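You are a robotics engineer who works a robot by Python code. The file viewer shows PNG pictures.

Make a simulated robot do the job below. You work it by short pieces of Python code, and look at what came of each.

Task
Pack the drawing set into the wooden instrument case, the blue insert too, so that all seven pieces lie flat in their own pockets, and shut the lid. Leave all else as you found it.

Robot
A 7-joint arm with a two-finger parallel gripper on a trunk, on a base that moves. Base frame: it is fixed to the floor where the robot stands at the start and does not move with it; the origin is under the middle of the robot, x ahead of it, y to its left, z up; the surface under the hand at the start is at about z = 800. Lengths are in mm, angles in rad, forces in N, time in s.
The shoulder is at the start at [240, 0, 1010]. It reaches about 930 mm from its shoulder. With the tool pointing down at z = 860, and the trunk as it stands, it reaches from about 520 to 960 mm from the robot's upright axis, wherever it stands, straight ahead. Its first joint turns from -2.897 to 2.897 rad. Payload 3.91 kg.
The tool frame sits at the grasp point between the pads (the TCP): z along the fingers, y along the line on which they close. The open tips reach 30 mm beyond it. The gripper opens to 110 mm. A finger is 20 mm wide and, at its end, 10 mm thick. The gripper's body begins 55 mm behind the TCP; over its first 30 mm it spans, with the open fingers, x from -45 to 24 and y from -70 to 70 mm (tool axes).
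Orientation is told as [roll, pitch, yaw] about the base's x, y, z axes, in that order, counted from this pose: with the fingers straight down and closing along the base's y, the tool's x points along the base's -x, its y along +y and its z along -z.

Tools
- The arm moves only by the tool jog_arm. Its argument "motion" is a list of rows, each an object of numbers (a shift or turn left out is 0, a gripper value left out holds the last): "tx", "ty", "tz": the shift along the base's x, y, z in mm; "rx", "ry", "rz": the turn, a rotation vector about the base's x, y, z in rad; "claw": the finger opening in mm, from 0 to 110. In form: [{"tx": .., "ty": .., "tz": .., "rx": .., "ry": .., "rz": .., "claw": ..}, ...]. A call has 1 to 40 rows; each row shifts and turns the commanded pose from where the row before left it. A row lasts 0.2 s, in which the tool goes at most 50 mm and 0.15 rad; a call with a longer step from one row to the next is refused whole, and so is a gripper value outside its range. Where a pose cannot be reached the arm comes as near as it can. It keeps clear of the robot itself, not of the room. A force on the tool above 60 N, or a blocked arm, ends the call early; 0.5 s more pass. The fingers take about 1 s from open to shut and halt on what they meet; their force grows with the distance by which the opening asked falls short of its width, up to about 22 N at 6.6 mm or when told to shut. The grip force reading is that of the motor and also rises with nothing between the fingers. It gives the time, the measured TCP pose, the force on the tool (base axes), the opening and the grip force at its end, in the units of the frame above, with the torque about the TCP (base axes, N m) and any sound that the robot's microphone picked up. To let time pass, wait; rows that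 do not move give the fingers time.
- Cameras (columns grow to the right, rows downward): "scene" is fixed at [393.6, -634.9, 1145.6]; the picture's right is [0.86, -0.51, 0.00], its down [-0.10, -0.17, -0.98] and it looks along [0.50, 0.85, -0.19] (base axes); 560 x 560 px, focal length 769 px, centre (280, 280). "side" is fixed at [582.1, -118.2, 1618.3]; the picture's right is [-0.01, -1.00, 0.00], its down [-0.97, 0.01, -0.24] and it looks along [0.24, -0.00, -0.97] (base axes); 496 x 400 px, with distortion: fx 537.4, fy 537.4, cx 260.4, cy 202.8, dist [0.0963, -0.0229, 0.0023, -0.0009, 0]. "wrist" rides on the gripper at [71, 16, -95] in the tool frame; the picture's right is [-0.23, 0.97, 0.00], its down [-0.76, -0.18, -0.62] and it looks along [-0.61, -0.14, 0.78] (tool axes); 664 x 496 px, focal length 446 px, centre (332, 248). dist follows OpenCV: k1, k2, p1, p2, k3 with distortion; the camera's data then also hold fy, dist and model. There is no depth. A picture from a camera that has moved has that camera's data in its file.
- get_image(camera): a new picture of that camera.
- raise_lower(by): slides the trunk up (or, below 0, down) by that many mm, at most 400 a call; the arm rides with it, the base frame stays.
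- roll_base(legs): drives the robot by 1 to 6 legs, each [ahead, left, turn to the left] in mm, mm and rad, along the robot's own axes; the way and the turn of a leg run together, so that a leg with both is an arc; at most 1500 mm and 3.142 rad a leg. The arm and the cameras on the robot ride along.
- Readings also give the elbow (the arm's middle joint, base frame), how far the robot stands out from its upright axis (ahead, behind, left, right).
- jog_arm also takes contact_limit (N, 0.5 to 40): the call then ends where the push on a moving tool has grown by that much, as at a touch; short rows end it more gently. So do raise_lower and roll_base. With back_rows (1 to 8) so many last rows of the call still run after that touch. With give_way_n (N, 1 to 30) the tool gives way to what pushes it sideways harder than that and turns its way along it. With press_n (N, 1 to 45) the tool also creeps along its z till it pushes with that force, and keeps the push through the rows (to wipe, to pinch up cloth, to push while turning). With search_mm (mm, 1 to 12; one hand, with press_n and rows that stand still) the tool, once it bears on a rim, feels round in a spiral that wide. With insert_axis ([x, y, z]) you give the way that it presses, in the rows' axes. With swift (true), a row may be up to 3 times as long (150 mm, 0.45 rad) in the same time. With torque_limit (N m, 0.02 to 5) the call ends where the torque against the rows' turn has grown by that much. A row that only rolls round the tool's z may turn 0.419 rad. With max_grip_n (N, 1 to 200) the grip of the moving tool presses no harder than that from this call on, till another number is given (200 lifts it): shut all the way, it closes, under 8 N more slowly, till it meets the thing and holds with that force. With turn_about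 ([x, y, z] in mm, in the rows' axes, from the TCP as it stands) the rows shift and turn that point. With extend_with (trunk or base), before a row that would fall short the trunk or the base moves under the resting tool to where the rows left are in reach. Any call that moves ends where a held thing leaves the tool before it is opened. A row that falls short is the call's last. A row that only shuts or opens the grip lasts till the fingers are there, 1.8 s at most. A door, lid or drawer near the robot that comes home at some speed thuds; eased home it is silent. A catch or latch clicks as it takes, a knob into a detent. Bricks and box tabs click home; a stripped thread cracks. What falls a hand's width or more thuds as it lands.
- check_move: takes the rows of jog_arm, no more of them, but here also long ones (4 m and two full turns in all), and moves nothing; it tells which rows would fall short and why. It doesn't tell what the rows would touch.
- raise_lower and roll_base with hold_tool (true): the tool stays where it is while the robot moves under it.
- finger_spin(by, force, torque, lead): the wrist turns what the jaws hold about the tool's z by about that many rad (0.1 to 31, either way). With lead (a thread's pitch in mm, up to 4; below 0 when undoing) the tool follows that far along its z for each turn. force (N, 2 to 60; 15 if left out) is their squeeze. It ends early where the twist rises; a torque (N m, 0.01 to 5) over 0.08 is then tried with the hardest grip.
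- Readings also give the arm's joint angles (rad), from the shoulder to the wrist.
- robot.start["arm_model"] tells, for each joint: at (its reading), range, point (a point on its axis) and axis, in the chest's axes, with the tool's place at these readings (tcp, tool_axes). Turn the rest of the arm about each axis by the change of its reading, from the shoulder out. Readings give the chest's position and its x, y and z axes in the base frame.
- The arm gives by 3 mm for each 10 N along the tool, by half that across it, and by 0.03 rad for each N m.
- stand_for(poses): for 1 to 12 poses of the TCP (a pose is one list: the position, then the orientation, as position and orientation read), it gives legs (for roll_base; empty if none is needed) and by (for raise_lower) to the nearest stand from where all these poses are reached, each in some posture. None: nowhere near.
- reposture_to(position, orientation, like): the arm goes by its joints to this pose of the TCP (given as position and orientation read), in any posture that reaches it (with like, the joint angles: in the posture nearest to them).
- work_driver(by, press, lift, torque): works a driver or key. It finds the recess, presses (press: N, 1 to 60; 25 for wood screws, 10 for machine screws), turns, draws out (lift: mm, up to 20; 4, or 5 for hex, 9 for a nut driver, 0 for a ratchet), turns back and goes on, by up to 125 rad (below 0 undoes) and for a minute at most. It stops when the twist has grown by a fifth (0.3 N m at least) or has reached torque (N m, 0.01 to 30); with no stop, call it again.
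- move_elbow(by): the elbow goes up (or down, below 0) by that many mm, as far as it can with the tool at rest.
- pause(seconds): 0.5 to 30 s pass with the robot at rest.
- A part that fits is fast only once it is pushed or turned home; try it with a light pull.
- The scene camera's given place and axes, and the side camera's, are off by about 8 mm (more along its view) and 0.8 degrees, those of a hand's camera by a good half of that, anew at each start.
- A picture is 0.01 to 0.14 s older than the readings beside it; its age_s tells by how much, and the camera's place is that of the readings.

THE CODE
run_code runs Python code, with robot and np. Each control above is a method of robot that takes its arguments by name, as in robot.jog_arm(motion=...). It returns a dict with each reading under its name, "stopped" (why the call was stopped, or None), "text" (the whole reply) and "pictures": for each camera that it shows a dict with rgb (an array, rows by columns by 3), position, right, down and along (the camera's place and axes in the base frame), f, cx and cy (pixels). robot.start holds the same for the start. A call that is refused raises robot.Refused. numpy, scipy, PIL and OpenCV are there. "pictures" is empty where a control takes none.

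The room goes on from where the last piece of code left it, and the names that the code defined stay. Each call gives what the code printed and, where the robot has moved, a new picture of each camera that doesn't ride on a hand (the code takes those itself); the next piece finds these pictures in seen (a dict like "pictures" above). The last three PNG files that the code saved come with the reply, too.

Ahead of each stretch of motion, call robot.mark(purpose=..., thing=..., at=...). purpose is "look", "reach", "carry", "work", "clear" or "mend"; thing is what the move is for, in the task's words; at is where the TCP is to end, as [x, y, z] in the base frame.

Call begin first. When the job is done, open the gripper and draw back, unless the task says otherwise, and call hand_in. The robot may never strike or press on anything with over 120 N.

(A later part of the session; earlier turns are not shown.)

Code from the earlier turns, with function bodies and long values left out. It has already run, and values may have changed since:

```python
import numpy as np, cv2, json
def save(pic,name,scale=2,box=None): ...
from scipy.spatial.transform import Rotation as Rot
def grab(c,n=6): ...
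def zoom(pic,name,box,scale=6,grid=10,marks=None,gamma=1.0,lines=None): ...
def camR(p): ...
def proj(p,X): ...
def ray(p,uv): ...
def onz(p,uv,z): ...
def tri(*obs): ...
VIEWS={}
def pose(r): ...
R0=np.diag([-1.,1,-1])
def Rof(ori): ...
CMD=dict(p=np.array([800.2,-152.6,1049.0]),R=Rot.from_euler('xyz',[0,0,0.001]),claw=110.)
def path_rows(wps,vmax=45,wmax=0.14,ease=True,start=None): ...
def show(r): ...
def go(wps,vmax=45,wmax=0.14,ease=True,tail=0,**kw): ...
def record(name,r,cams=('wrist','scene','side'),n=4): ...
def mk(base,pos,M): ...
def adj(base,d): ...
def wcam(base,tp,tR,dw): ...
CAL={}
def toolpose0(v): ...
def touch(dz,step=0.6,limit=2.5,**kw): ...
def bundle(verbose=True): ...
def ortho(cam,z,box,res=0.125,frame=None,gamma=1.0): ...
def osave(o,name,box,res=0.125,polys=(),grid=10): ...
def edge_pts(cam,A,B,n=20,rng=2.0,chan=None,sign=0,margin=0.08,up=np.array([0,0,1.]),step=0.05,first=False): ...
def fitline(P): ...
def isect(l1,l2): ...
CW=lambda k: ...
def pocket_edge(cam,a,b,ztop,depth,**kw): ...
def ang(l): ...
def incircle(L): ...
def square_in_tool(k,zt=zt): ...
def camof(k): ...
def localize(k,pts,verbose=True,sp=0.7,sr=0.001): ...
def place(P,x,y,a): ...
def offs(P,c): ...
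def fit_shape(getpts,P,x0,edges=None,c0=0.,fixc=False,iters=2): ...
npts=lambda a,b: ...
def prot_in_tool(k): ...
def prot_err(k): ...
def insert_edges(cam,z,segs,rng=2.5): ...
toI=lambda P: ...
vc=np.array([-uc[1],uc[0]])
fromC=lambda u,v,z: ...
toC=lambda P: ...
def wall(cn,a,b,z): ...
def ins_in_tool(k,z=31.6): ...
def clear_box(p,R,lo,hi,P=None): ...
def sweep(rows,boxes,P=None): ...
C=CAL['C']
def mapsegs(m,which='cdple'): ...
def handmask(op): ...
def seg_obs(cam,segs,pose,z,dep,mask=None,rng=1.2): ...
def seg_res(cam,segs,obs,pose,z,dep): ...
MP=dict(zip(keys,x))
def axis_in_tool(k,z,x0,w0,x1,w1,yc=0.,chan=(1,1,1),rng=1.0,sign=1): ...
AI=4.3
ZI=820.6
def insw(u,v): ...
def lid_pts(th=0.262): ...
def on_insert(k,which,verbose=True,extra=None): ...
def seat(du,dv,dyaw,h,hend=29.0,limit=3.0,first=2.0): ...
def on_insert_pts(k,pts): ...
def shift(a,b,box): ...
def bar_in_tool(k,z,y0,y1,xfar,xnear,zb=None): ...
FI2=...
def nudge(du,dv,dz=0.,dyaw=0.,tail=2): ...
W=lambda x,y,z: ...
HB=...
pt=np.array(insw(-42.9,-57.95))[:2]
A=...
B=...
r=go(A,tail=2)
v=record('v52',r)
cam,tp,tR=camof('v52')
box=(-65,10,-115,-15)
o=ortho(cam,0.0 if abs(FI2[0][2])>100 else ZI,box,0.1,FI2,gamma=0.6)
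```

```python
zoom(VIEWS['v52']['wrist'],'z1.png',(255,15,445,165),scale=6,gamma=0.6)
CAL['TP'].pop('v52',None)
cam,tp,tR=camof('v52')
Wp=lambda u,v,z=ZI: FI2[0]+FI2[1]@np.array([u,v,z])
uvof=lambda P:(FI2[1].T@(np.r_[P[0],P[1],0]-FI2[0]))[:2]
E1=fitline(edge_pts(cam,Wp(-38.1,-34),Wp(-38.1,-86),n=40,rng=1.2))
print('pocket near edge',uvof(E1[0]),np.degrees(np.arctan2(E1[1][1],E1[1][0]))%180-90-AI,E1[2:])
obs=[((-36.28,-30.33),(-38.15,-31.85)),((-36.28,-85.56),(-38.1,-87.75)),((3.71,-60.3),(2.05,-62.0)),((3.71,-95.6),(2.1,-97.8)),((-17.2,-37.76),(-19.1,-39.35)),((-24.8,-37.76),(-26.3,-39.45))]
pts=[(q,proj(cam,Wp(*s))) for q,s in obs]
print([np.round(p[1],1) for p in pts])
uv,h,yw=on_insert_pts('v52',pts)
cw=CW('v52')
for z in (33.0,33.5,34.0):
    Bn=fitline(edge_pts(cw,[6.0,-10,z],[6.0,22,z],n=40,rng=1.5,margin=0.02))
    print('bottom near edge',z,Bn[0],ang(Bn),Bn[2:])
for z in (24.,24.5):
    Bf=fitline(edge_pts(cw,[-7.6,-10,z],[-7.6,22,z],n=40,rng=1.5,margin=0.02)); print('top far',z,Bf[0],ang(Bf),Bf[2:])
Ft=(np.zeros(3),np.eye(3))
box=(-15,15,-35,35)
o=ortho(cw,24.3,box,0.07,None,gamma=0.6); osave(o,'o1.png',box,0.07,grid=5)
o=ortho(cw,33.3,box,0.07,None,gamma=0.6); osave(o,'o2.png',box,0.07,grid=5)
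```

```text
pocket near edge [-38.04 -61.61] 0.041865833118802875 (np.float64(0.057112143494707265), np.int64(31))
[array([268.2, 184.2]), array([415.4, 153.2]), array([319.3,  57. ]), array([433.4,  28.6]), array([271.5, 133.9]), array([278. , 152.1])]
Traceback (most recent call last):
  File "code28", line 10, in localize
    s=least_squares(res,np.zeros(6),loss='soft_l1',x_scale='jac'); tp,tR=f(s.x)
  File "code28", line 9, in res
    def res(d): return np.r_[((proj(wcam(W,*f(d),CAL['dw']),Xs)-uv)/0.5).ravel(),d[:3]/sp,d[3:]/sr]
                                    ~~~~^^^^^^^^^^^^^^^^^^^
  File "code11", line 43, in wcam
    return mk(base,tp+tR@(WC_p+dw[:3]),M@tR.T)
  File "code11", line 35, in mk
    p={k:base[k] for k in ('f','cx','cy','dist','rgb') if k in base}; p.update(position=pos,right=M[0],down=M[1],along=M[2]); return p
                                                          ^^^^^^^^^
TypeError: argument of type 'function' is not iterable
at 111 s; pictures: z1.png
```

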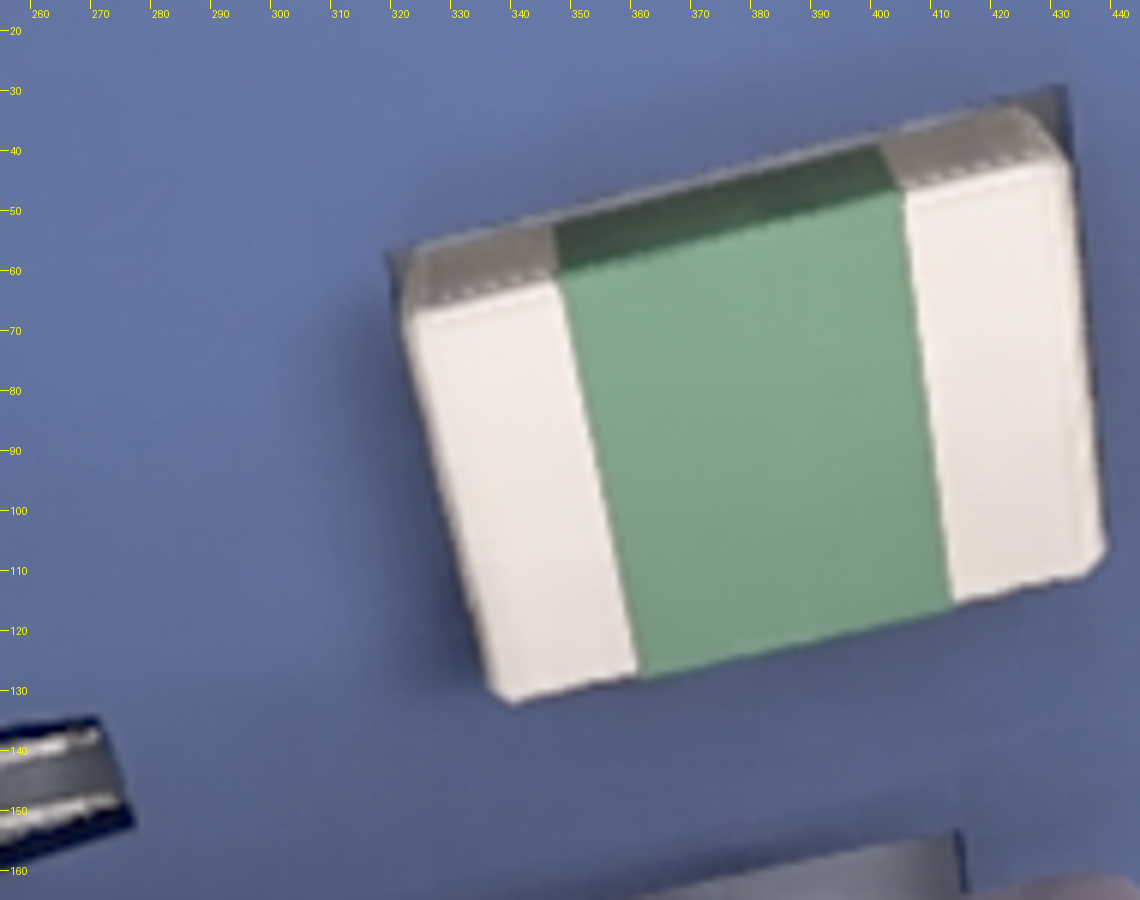

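```python
W=VIEWS['v52']['wrist']
uv,h,yw=on_insert_pts('v52',pts)
cw=CW('v52')
for z in (33.0,33.5,34.0):
    Bn=fitline(edge_pts(cw,[6.0,-10,z],[6.0,22,z],n=40,rng=1.5,margin=0.02))
    print('bottom near edge',z,Bn[0],ang(Bn),Bn[2:])
for z in (24.,24.5):
    Bf=fitline(edge_pts(cw,[-7.6,-10,z],[-7.6,22,z],n=40,rng=1.5,margin=0.02)); print('top far',z,Bf[0],ang(Bf),Bf[2:])
box=(-15,15,-35,35)
o=ortho(cw,24.3,box,0.07,None,gamma=0.6); osave(o,'o1.png',box,0.07,grid=5)
o=ortho(cw,33.3,box,0.07,None,gamma=0.6); osave(o,'o2.png',box,0.07,grid=5)
```

```text
v52 tcp [ 690.65 -208.01  862.58] d [ 1.1   2.01 -1.25] [ 0.11  0.16 -0.02] res px [ 0.15  0.05 -0.39  0.3   0.3  -0.39 -0.26 -0.09 -0.03 -0.43  0.1   0.8 ] rpy [  -0.16   -0.04 -175.73]
   => u,v [-43.07 -56.64] h 41.98 yaw -180.03
bottom near edge 33.0 [5.9  5.35] 90.48263651492424 (np.float64(0.04007190598861282), np.int64(35))
bottom near edge 33.5 [5.61 5.46] 90.47917665256676 (np.float64(0.04099679586322835), np.int64(37))
bottom near edge 34.0 [5.31 6.  ] 90.50665024308161 (np.float64(0.0521638207579607), np.int64(40))
top far 24.0 [-7.57  5.21] 89.95861131781403 (np.float64(0.04343127760393921), np.int64(38))
top far 24.5 [-7.93  5.21] 89.97452981558278 (np.float64(0.050404941207796566), np.int64(38))
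at 111 s; pictures: o1.png, o2.png
```

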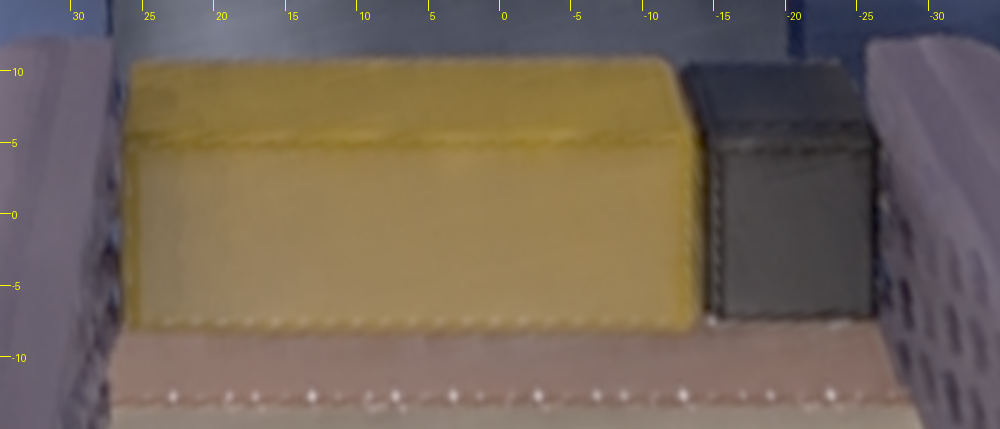

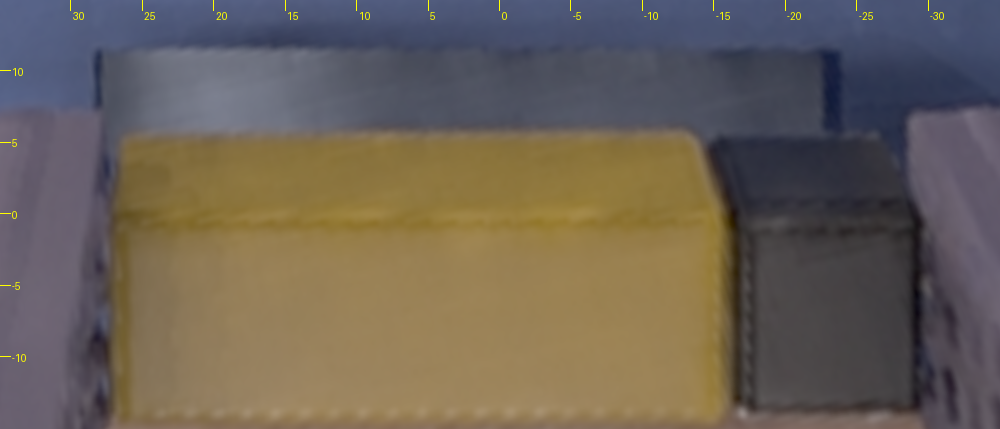

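```python
r=nudge(0,-1.3,-6.5,0,tail=2)
v=record('v53',r)
cam,tp,tR=camof('v53'); print(tp, Rot.from_matrix(tR@R0).as_euler('xyz',degrees=True))
box=(-65,10,-115,-15)
o=ortho(cam,ZI,box,0.1,FI2,gamma=0.6); osave(o,'o1.png',box,0.1,grid=5)
zoom(VIEWS['v53']['wrist'],'z1.png',(245,135,445,265),scale=5.5,gamma=0.6)
```

```text
t 111.2 pos [691.3, -209.8, 858.8] cmd [ 691.01 -210.6   856.5 ] ori [-0.004, 0.0, -3.065] cmd [0.0, 0.0, -3.067] F [0.1, 0.8, 0.2] T [-0.01, 0.01, 0.0] open 53.3 gf 19.6 stop None
  q [-0.536, 1.82, 1.513, 2.258, 1.339, 1.461, -1.789] elbow [708.8, 146.7, 1095.1] chest [291.6, 1.4, 1005.1] []
[-0.15, 0.26, -0.18]
v53 sd [np.float64(2.0), np.float64(0.6), np.float64(0.6)] campos [ 762.4 -222.8  953.4]
[ 690.9  -210.78  857.91] [  -0.14    0.01 -175.71]
at 111 s; pictures: scene, side, o1.png, z1.png
```

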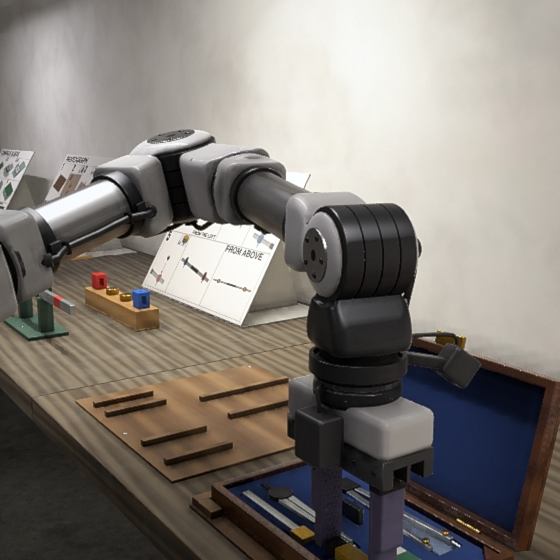

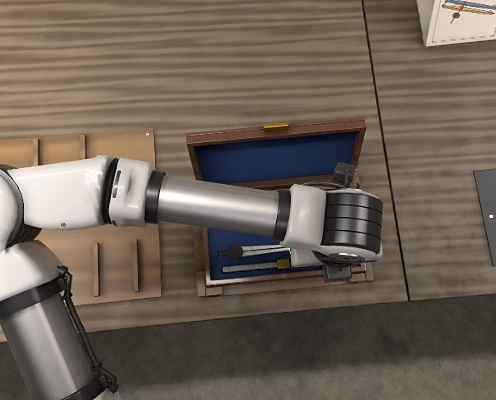

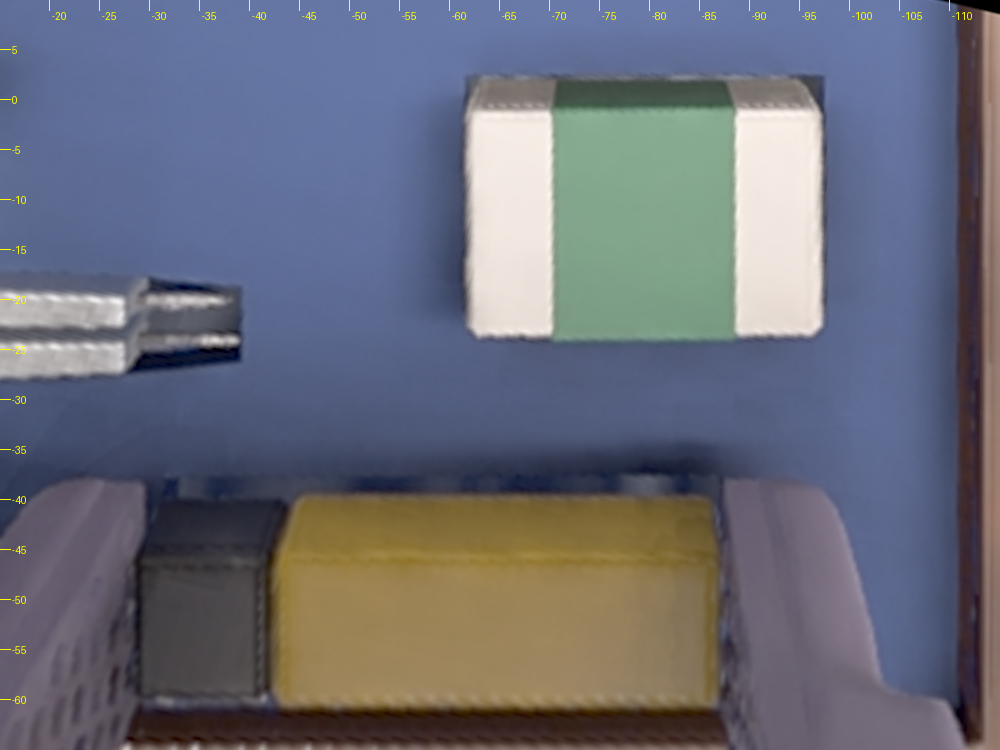

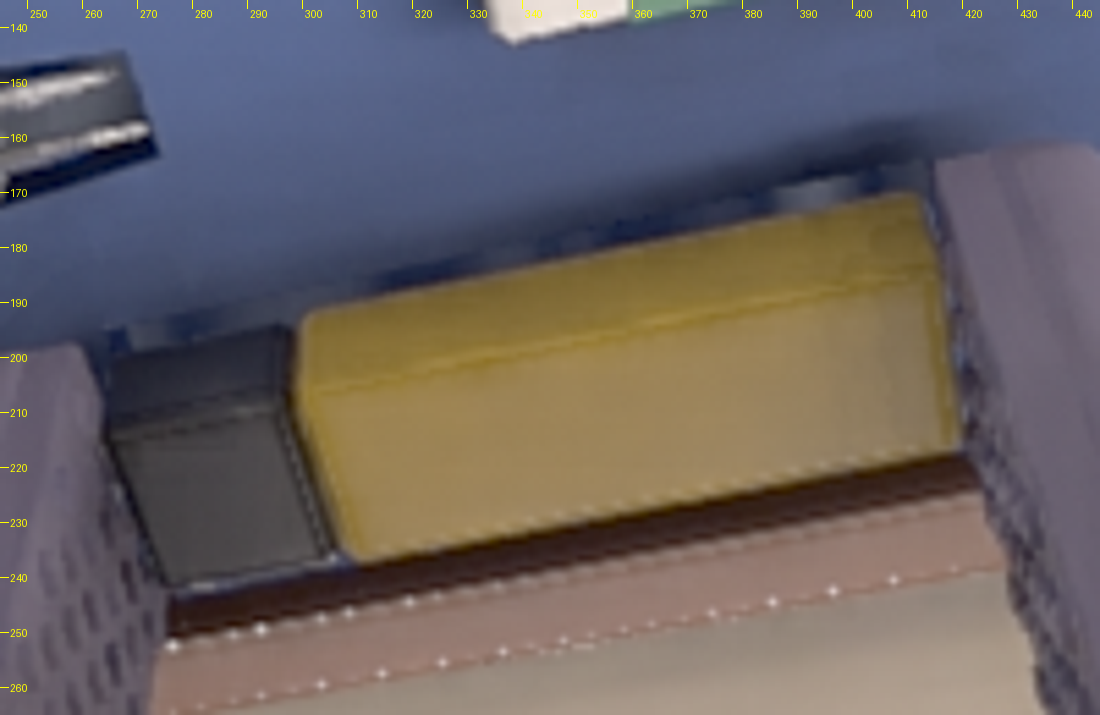

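```python
obs=[((-36.28,-30.33),(-37.7,-31.55)),((-36.28,-85.56),(-37.6,-87.45)),((3.71,-60.3),(2.4,-61.75)),((3.71,-95.6),(2.45,-97.5)),((-17.2,-37.76),(-18.7,-39.1)),((-24.8,-37.76),(-26.0,-39.2))]
pts=[(q,proj(cam,Wp(*s))) for q,s in obs]
print([np.round(p[1],1) for p in pts])
uv,h,yw=on_insert_pts('v53',pts)
```

```text
[array([264.2, 194.9]), array([414.9, 163.6]), array([316.3,  66.6]), array([433.4,  37.8]), array([267.5, 144.3]), array([274.3, 162.9])]
v53 tcp [ 691.69 -209.07  856.87] d [ 0.79  1.71 -1.04] [0.07 0.22 0.06] res px [ 0.35  0.09 -0.37  0.52  0.24 -0.44 -0.3  -0.14 -0.01 -0.42  0.03  0.54] rpy [  -0.14   -0.   -175.7 ]
   => u,v [-42.11 -57.77] h 36.27 yaw -180.0
at 111 s; pictures: none, as the robot has not moved
```

```python
r=seat(-1.05,-0.1,0,36.5,hend=28.8,first=1.0)
v=record('v54',r)
VIEWS['v54']['loaded']=bool(r['stopped'])
cam,tp,tR=camof('v54'); print(tp, Rot.from_matrix(tR@R0).as_euler('xyz',degrees=True))
box=(-65,10,-115,-15)
o=ortho(cam,ZI,box,0.1,FI2,gamma=0.6); osave(o,'o1.png',box,0.1,grid=5)
zoom(VIEWS['v54']['wrist'],'z1.png',(245,135,445,265),scale=5.5,gamma=0.6)
```

```text
t 114.0 pos [689.9, -210.6, 850.8] cmd [ 689.97 -210.78  850.8 ] ori [-0.002, 0.0, -3.065] cmd [0.0, 0.0, -3.067] F [1.3, 0.4, -0.4] T [-0.02, 0.01, 0.04] open 53.3 gf 19.4 stop stopped in row 10: the force on the tool changed by as much as was asked; the commanded pose now lies on the row's line, as far along as the tool got
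  q [-0.532, 1.813, 1.531, 2.264, 1.358, 1.449, -1.796] elbow [710.3, 149.0, 1092.3] chest [291.7, 1.4, 1005.1] []
v54 sd [np.float64(3.3), np.float64(0.6), np.float64(0.6)] campos [ 760.5 -222.2  946.5]
[ 689.16 -210.97  851.19] [  -0.15   -0.03 -175.69]
at 114 s; pictures: scene, side, o1.png, z1.png
```

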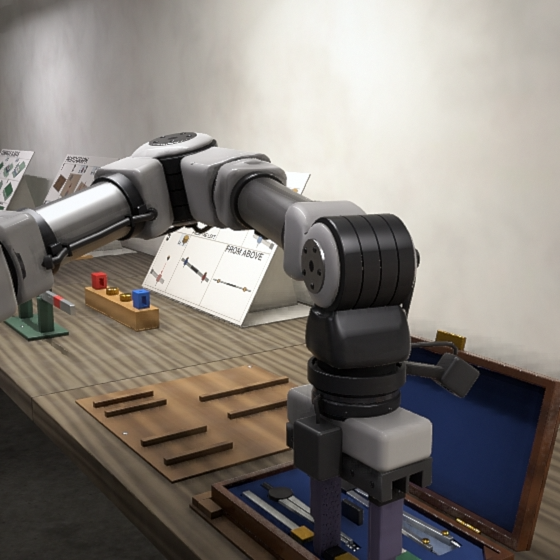

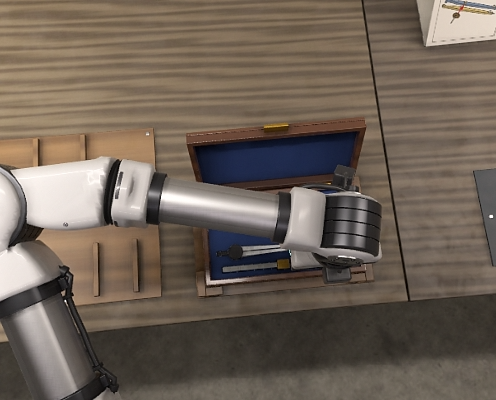

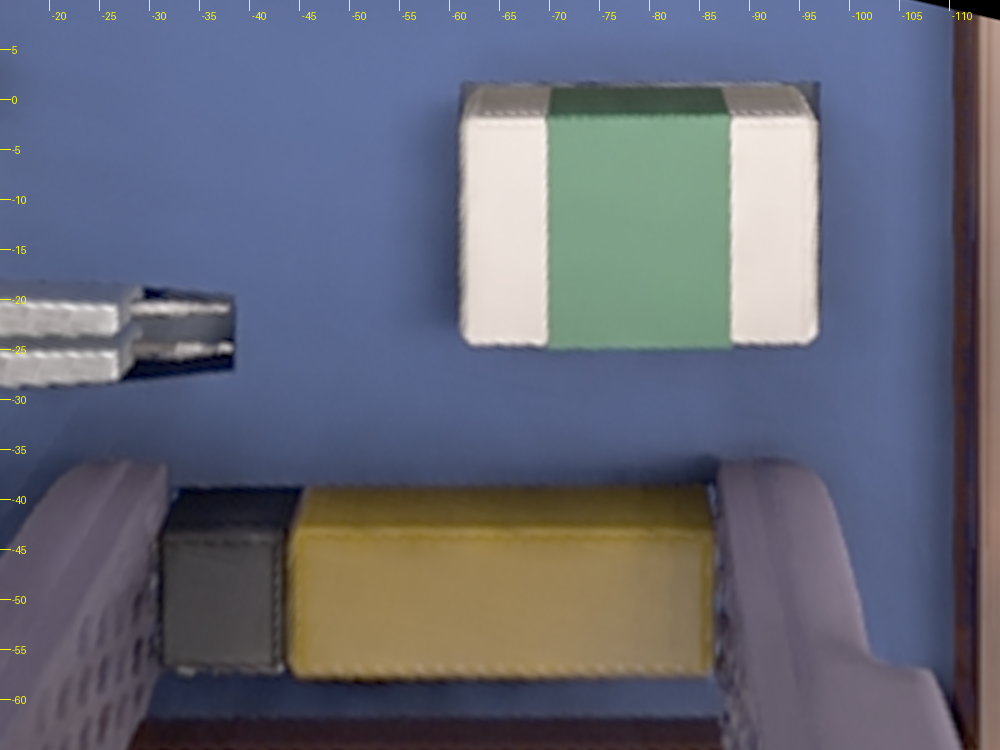

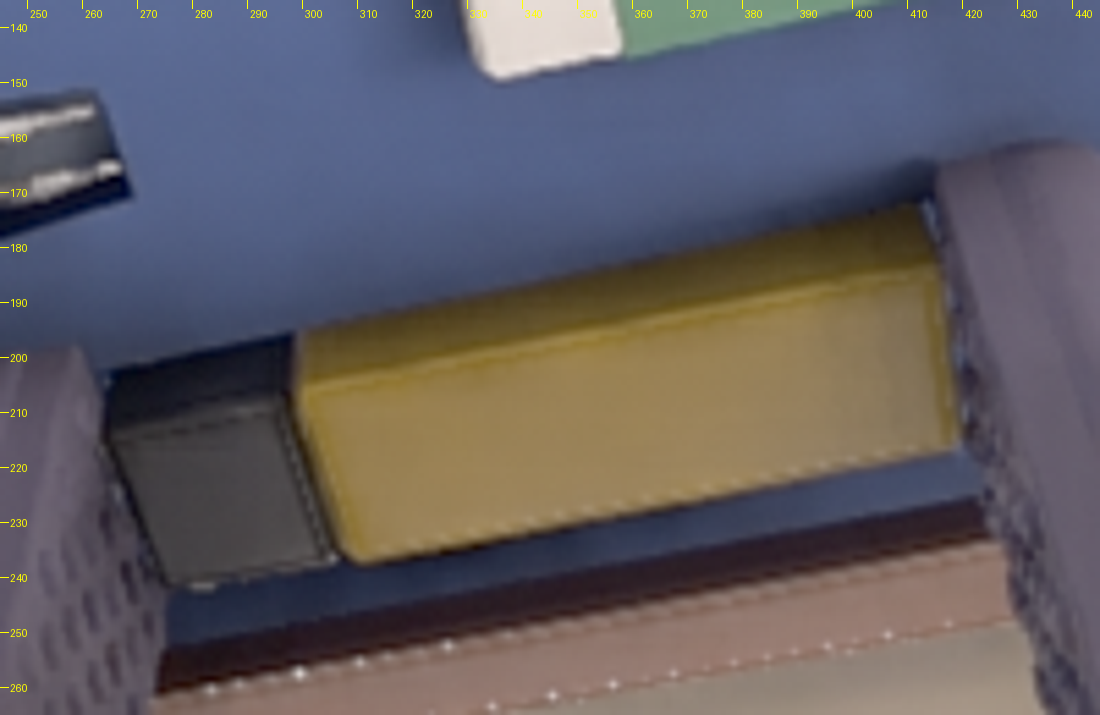

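```python
cS=dict(C['S'],rgb=VIEWS['v50']['scene']['rgb']); cD=dict(C['D'],rgb=VIEWS['v50']['side']['rgb'])
zoom(cS,'z1.png',(420,318,480,368),scale=16,grid=5,gamma=0.7)
zoom(cD,'z2.png',(250,113,300,145),scale=20,grid=5,gamma=0.7)
zoom(cS,'z3.png',(300,300,560,560),scale=4,grid=20,gamma=0.6)
print(list(VIEWS.keys()))
```

```text
['v0', 'v1', 'v2', 'v3', 'v4', 'v5', 'v6', 'v7', 'v8', 'v9', 'v10', 'v11', 'v12', 'v13', 'v14', 'v15', 'v16', 'v17', 'v18', 'v19', 'v20', 'v21', 'v22', 'v23', 'v24', 'v25', 'v26', 'v27', 'v28', 'v29', 'v30', 'v31', 'v32', 'v33', 'v34', 'v35', 'v36', 'v37', 'v38', 'v39', 'v40', 'v41', 'v42', 'v43', 'v44', 'v45', 'v46', 'v47', 'v48', 'v49', 'v50', 'v51', 'v52', 'v53', 'v54']
at 114 s; pictures: z1.png, z2.png, z3.png
```

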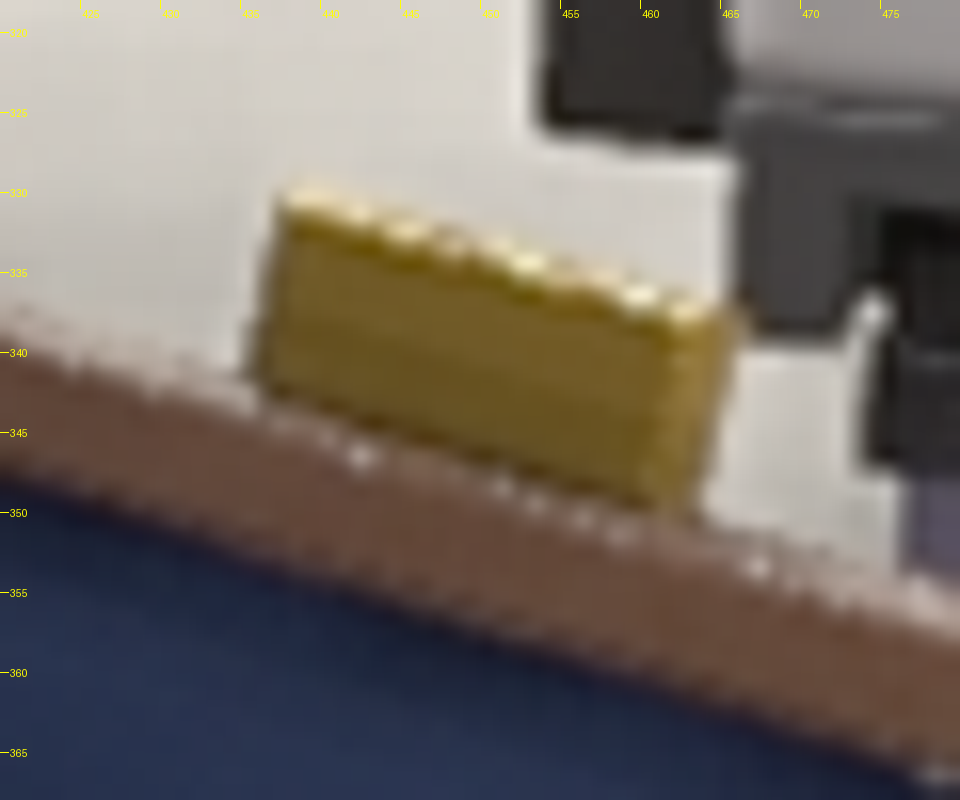

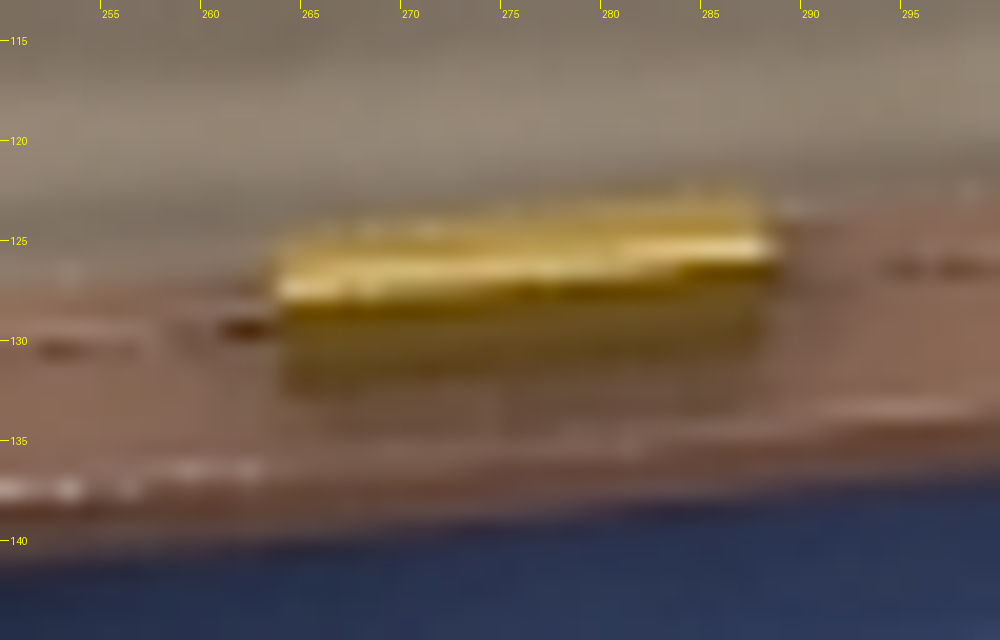

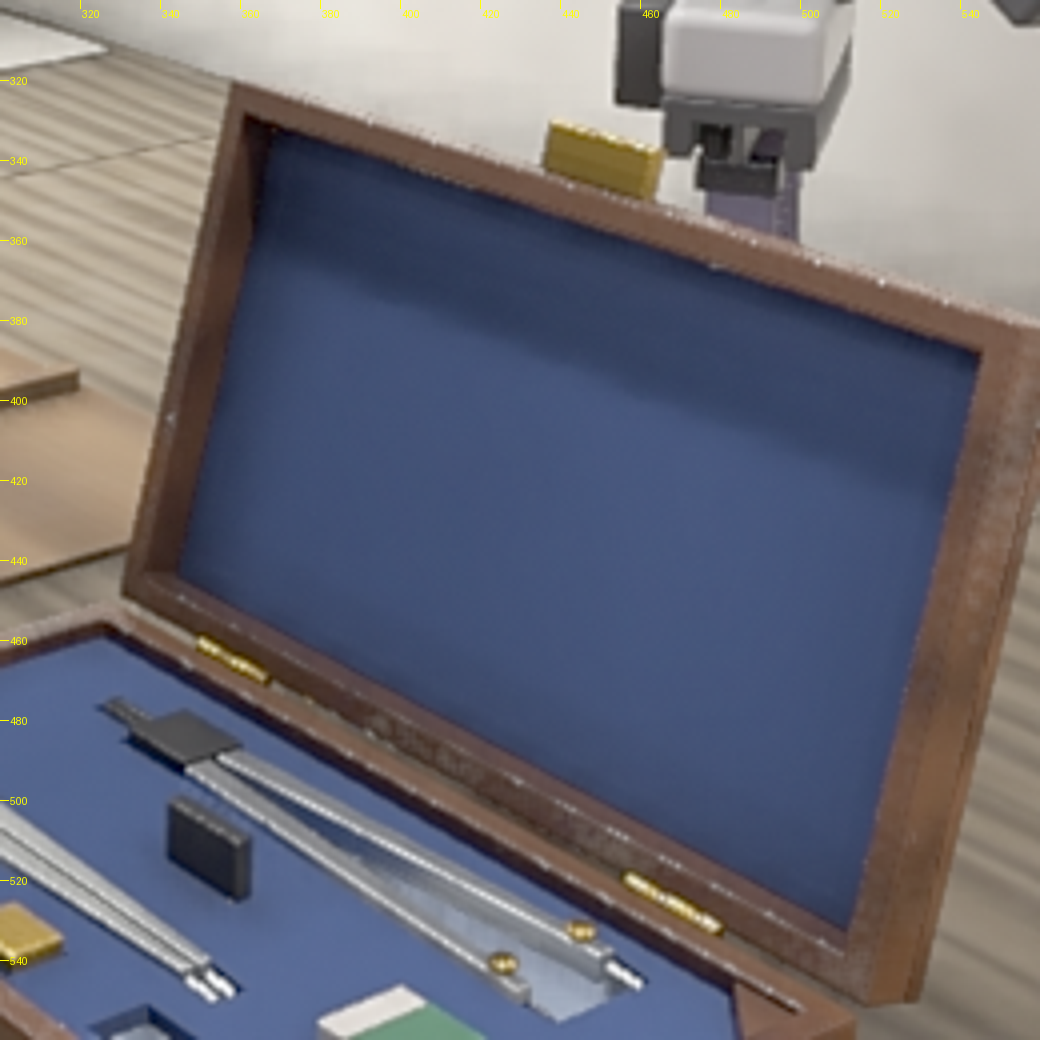

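```python
T={}
for n,a,b in [('tl',(437.2,330.6),(263.7,128.0)),('tr',(462.7,337.5),(288.5,125.7)),('bl',(435.3,342.5),(264,132.8)),('br',(460.5,350.0),(288.2,130.3)),('btr',(466.5,337.0),(288.1,122.4))]:
    P,e=tri((cS,np.array(a)),(cD,np.array(b))); T[n]=P; print(n,P,toC(P),e)
zoom(cD,'z2.png',(175,110,385,300),scale=5,grid=10,gamma=0.6)
# wrist views that contain the tab
for k in VIEWS:
    if 'wrist' not in VIEWS[k]: continue
    try:
        cam,tp,tR=camof(k)
    except Exception as ex: continue
    P=(T['tl']+T['tr'])/2; d=(P-cam['position'])@cam['along']; uv=proj(cam,P)
    if d>0 and 0<uv[0]<664 and 0<uv[1]<380: print(k,uv,d)
```

```text
tl [ 841.5  -124.45  966.28] [113.27  14.94] [array([-0.2,  0. ]), array([ 0.1, -0.1])]
tr [ 843.21 -156.22  967.25] [112.55 -16.87] [array([ 0.3, -0.1]), array([-0.1,  0.2])]
bl [ 839.19 -124.88  955.49] [110.94  14.69] [array([-0.3,  0.1]), array([ 0.1, -0.2])]
br [ 841.2  -156.27  956.23] [110.54 -16.76] [array([ 0.3, -0.1]), array([-0.1,  0.2])]
btr [ 847.91 -155.89  966.93] [117.27 -16.89] [array([ 0.3, -0.1]), array([-0.1,  0.1])]
v1 [379.96 211.77] 224.03208919726163
at 114 s; pictures: z2.png
```

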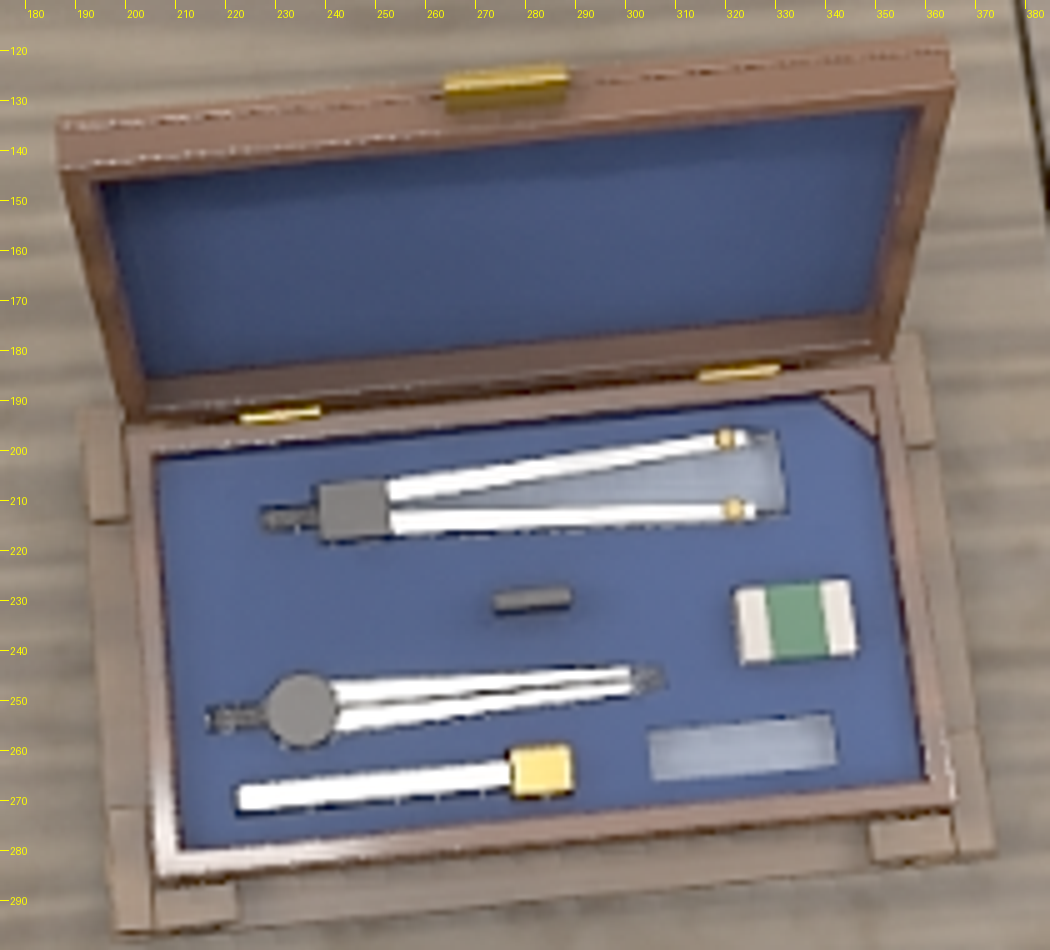

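```python
HU,HZ=68.4,826.8
RP,NP=143.8,9.5
PIV=np.array([6.,0,26.])
CA=4.38
def lidpt(th,r,n,v=0.):
    t=np.radians(th); er=np.array([-np.cos(t),np.sin(t)]); en=np.array([np.sin(t),np.cos(t)])
    q=np.array([HU,HZ])+r*er+n*en; return fromC(q[0],v,q[1])
def toolR(beta): return Rot.from_rotvec(np.radians(beta)*np.r_[vc,0])*Rot.from_euler('z',180+CA,degrees=True)
def lidpose(th,beta,v=0.,r=None,n=None,back=0.):
    R=toolR(beta); M=R.as_matrix()@R0
    return lidpt(th,RP if r is None else r,NP if n is None else n,v)-M@(PIV+[0,0,back]),R
print(R0, toolR(0).as_matrix()@R0)
for th,b in((105,12),(60,5),(0,0)): print(th,lidpose(th,b)[0],lidpose(th,b)[1].as_euler('xyz',degrees=True))
for bend in (0,-8):
    ph,Rh=lidpose(105,12,back=22)
    wps=[((690,-210.8,895),None,58),((715,-195,965),toolR(3),50),((790,-160,1018),toolR(9),46),(ph,Rh,46),(*lidpose(105,12),46)]
    rows,end=path_rows(wps); n0=len(rows)
    print(sweep(rows,HB))
    arc=[(*lidpose(th,12+(bend-12)*(105-th)/105),None) for th in np.linspace(105,0,15)[1:]]
    rows2,end2=path_rows(arc,vmax=25,start=end)
    print(bend,n0,len(rows2),robot.check_move(motion=rows+rows2)['text'])
print(robot.start['arm_model'])
```

```text
[[-1.  0.  0.]
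 [ 0.  1.  0.]
 [ 0.  0. -1.]] [[ 1.    0.08  0.  ]
 [ 0.08 -1.    0.  ]
 [ 0.    0.   -1.  ]]
105 [ 843.7  -139.27  989.92] [   0.    -12.   -175.62]
60 [ 730.71 -147.92  982.51] [   0.     -5.   -175.62]
0 [ 648.54 -154.22  862.3 ] [   0.      0.   -175.62]
[32, 35, 56, 76, 59, 27, 7, 0]
0 8 12 every row is in reach
[32, 35, 56, 76, 59, 27, 7, 0]
-8 8 12 every row is in reach
{'at': [-0.6545, 1.98043, 1.22784, 1.81026, 1.08158, 1.77692, 1.86227], 'range': [[-2.86234, 2.86234], [-1.15192, 2.16421], [-2.56563, 2.56563], [0.03491, 2.56563], [-2.86234, 2.86234], [-2.00713, 2.00713], [-3.00197, 3.00197]], 'point': [[100.0, 0.0, 100.0], [100.0, 0.0, 0.0], [178.6, 60.3, 43.0], [378.5, 171.8, 154.2], [439.7, 76.0, 194.1], [508.5, -153.5, 244.3], [508.5, -153.6, 174.3]], 'axis': [[0.0, 0.0, -1.0], [0.6087, -0.7934, 0.0], [0.7278, 0.5584, 0.3982], [0.5022, -0.0384, -0.8639], [0.2811, -0.9375, 0.2051], [0.9579, 0.2872, 0.0002], [0.0003, -0.0005, -1.0]], 'slides': [False, False, False, False, False, False, False], 'tcp': [508.6, -153.6, 39.3], 'tool_axes': [[-1.0, 0.0002, -0.0003], [0.0002, 1.0, -0.0005], [0.0003, -0.0005, -1.0]]}
at 114 s; pictures: scene, side
```

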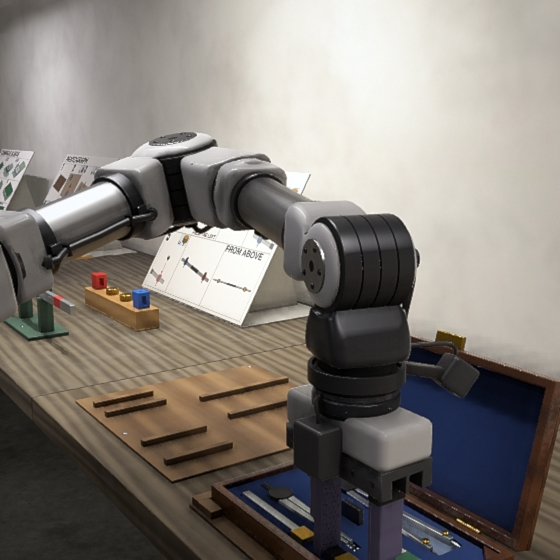

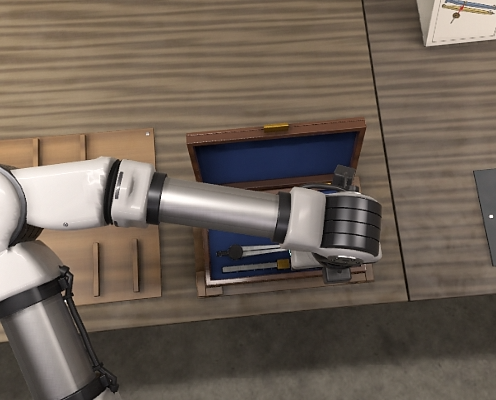

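```python
robot.mark(purpose='clear',thing='lead box',at=[690,-210.8,897])
r=robot.jog_arm(motion=[dict(claw=58.),dict(tz=0.),dict(tz=4.),dict(tz=16.),dict(tz=26.)])
CMD['claw']=58.; CMD['p']=CMD['p']+[0,0,46.]
show(r)
v=record('v55',r)
save(v['wrist'],'w55.png',scale=1.5)
zoom(v['wrist'],'z1.png',(255,110,425,215),scale=6.5,gamma=0.6)
```

```text
t 115.7 pos [691.8, -211.2, 895.7] cmd [ 689.97 -210.78  896.8 ] ori [-0.002, 0.0, -3.065] cmd [0.0, 0.0, -3.067] F [-0.5, 0.0, 0.3] T [0.03, -0.01, -0.01] open 58.0 gf 0.0 stop None
  q [-0.546, 1.866, 1.422, 2.234, 1.248, 1.504, -1.773] elbow [701.5, 151.3, 1115.9] chest [291.9, 1.4, 1005.1] []
v55 sd [np.float64(2.3), np.float64(0.6), np.float64(0.6)] campos [ 761.1 -223.7  991. ]
at 116 s; pictures: scene, side, w55.png, z1.png
```

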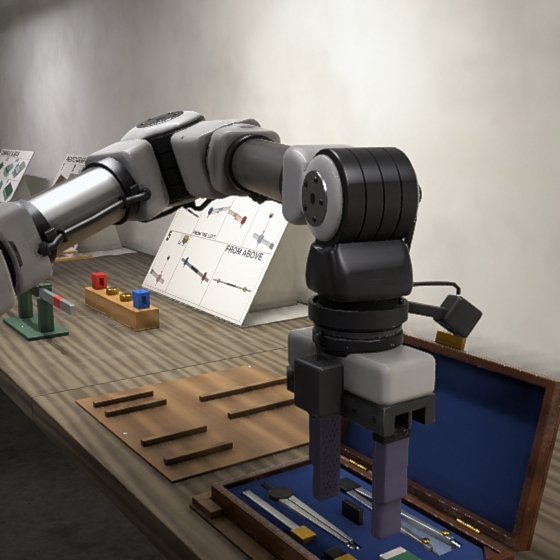

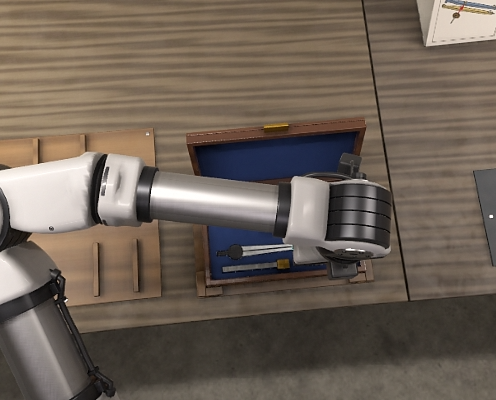

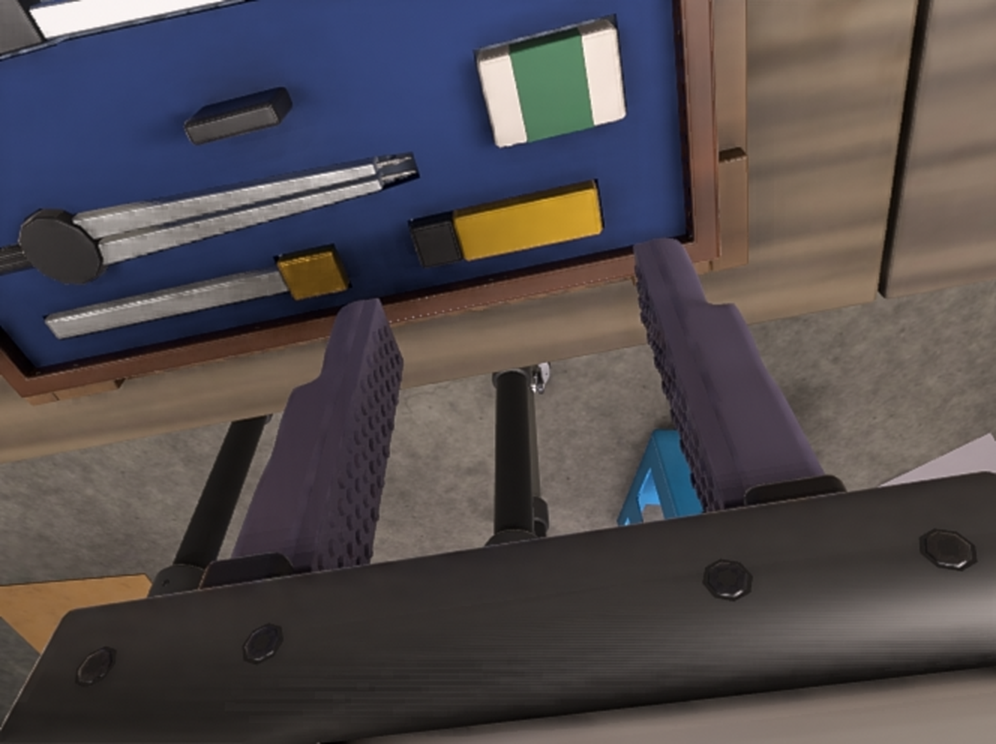

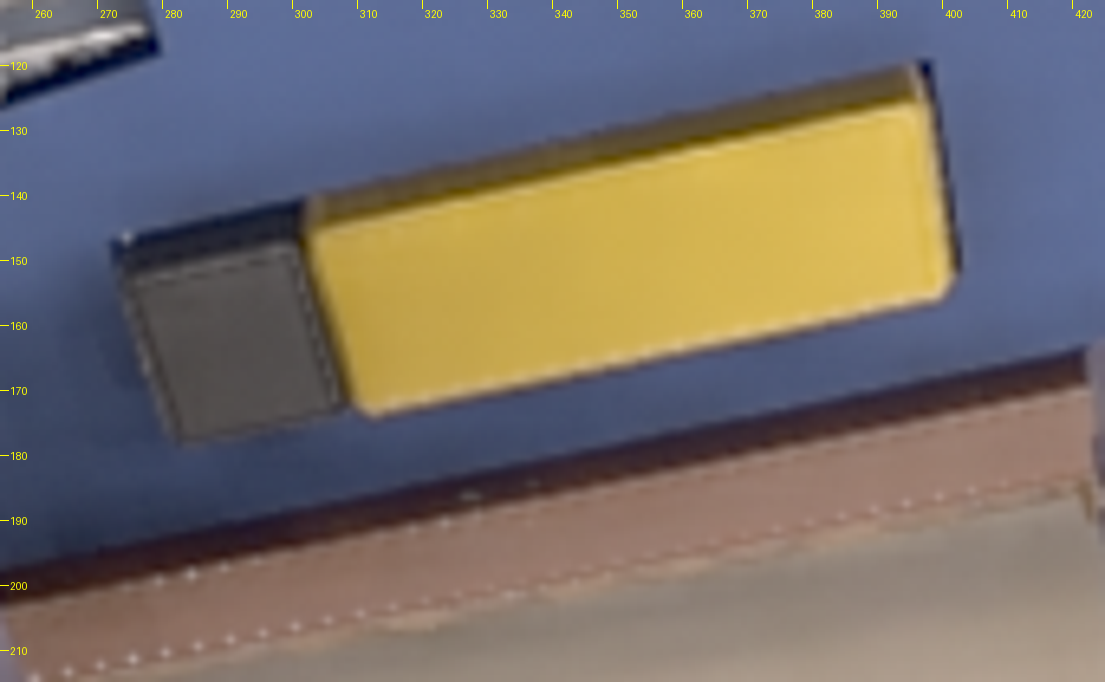

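```python
HT=[((-24,-62,-110),(24,62,-55)),((-45,-20,-110),(0,20,-55)),((-12,-40,-55),(12,40,30)),((55,-10,-145),(115,40,-88)),((-48,-48,-250),(48,48,-110))]
ph,Rh=lidpose(105,12,v=-1.0,back=24)
wps=[((712,-197,962),toolR(3),52),((780,-163,1018),toolR(8),46),((825,-146,1022),toolR(11),46),(ph,Rh,46)]
rows,end=path_rows(wps)
sw=sweep(rows,HT); print(sw,ph)
ck=robot.check_move(motion=rows)['text']; print(ck)
if min(sw)>=11 and 'every row' in ck:
    robot.mark(purpose='reach',thing='lid (its brass tab)',at=[float(x) for x in lidpose(105,12,v=-1.0)[0]])
    r=go(wps,tail=2)
    v=record('v56',r)
    save(v['wrist'],'w56.png',scale=1.5)
```

```text
[46, 57, 75, 68, 43, 19, 15] [ 848.75 -139.88 1013.4 ]
every row is in reach
t 117.8 pos [849.1, -141.1, 1012.8] cmd [ 848.75 -139.88 1013.4 ] ori [0.0, -0.21, -3.066] cmd [0.0, -0.209, -3.065] F [1.0, -1.1, -0.2] T [-0.01, 0.0, -0.01] open 46.1 gf 0.1 stop None
  q [-0.56, 1.874, 1.33, 1.571, 1.056, 1.881, -1.211] elbow [701.0, 152.4, 1117.6] chest [291.7, 1.4, 1004.6] []
v56 sd [np.float64(3.4), np.float64(0.6), np.float64(0.6)] campos [ 938.4 -150.4 1090.6]
at 118 s; pictures: scene, side, w56.png
```

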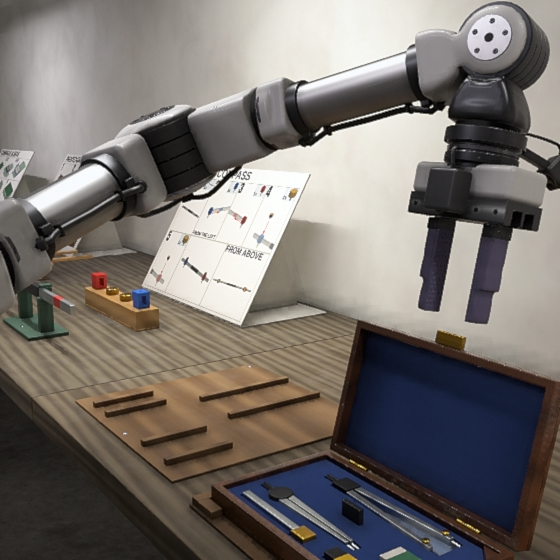

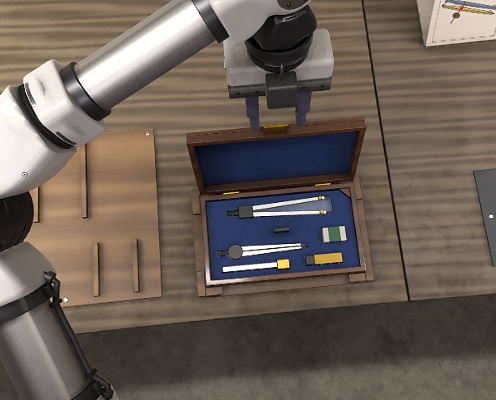

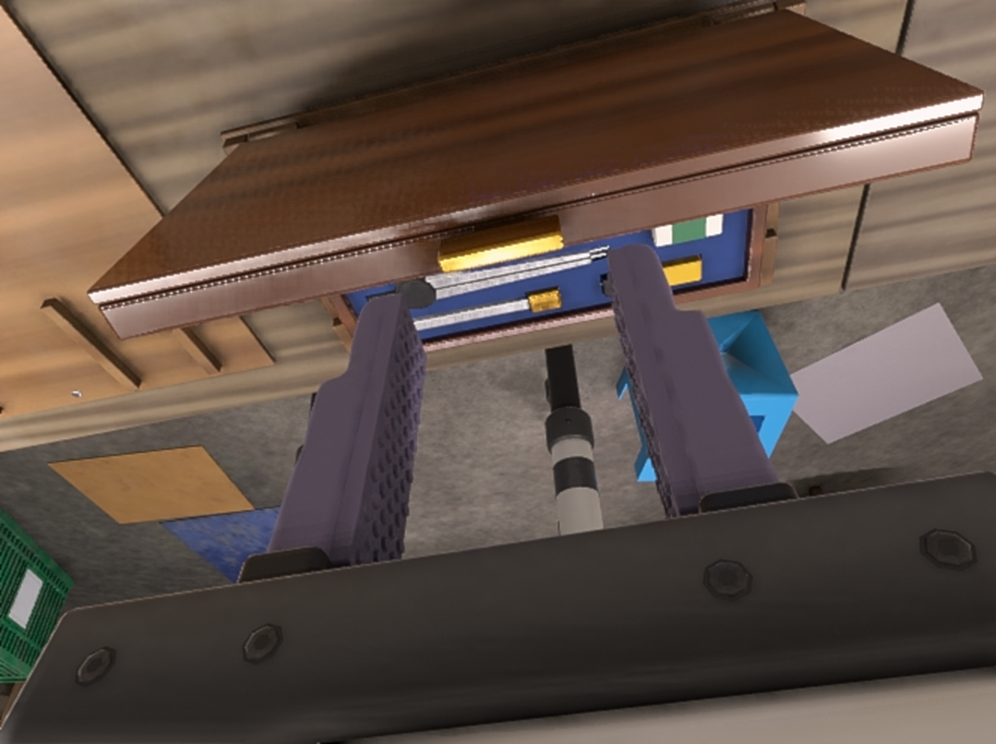

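```python
v=VIEWS['v56']; cam,tp,tR=camof('v56'); print(tp,Rot.from_matrix(tR@R0).as_euler('xyz',degrees=True))
cS=dict(C['S'],rgb=v['scene']['rgb']); cD=dict(C['D'],rgb=v['side']['rgb'])
tabP=np.array([lidpt(105,r_,n_,v_) for r_ in (135.7,147.3) for n_ in (7,12) for v_ in (-16.9,15)])
zoom(v['wrist'],'z1.png',(270,115,400,205),scale=8,gamma=0.7,marks=proj(cam,tabP))
tips=np.array([tp+tR@np.array([x,y,30.]) for x in (-10,10) for y in (-33,-23,23,33)])
zoom(cS,'z2.png',(405,280,505,360),scale=10,grid=5,gamma=0.6,marks=proj(cS,np.r_[tips,tabP]))
zoom(cD,'z3.png',(235,95,320,145),scale=12,grid=5,gamma=0.6,marks=proj(cD,np.r_[tips,tabP]))
```

```text
[ 848.68 -140.68 1012.9 ] [  -0.04  -12.04 -175.7 ]
at 118 s; pictures: z1.png, z2.png, z3.png
```

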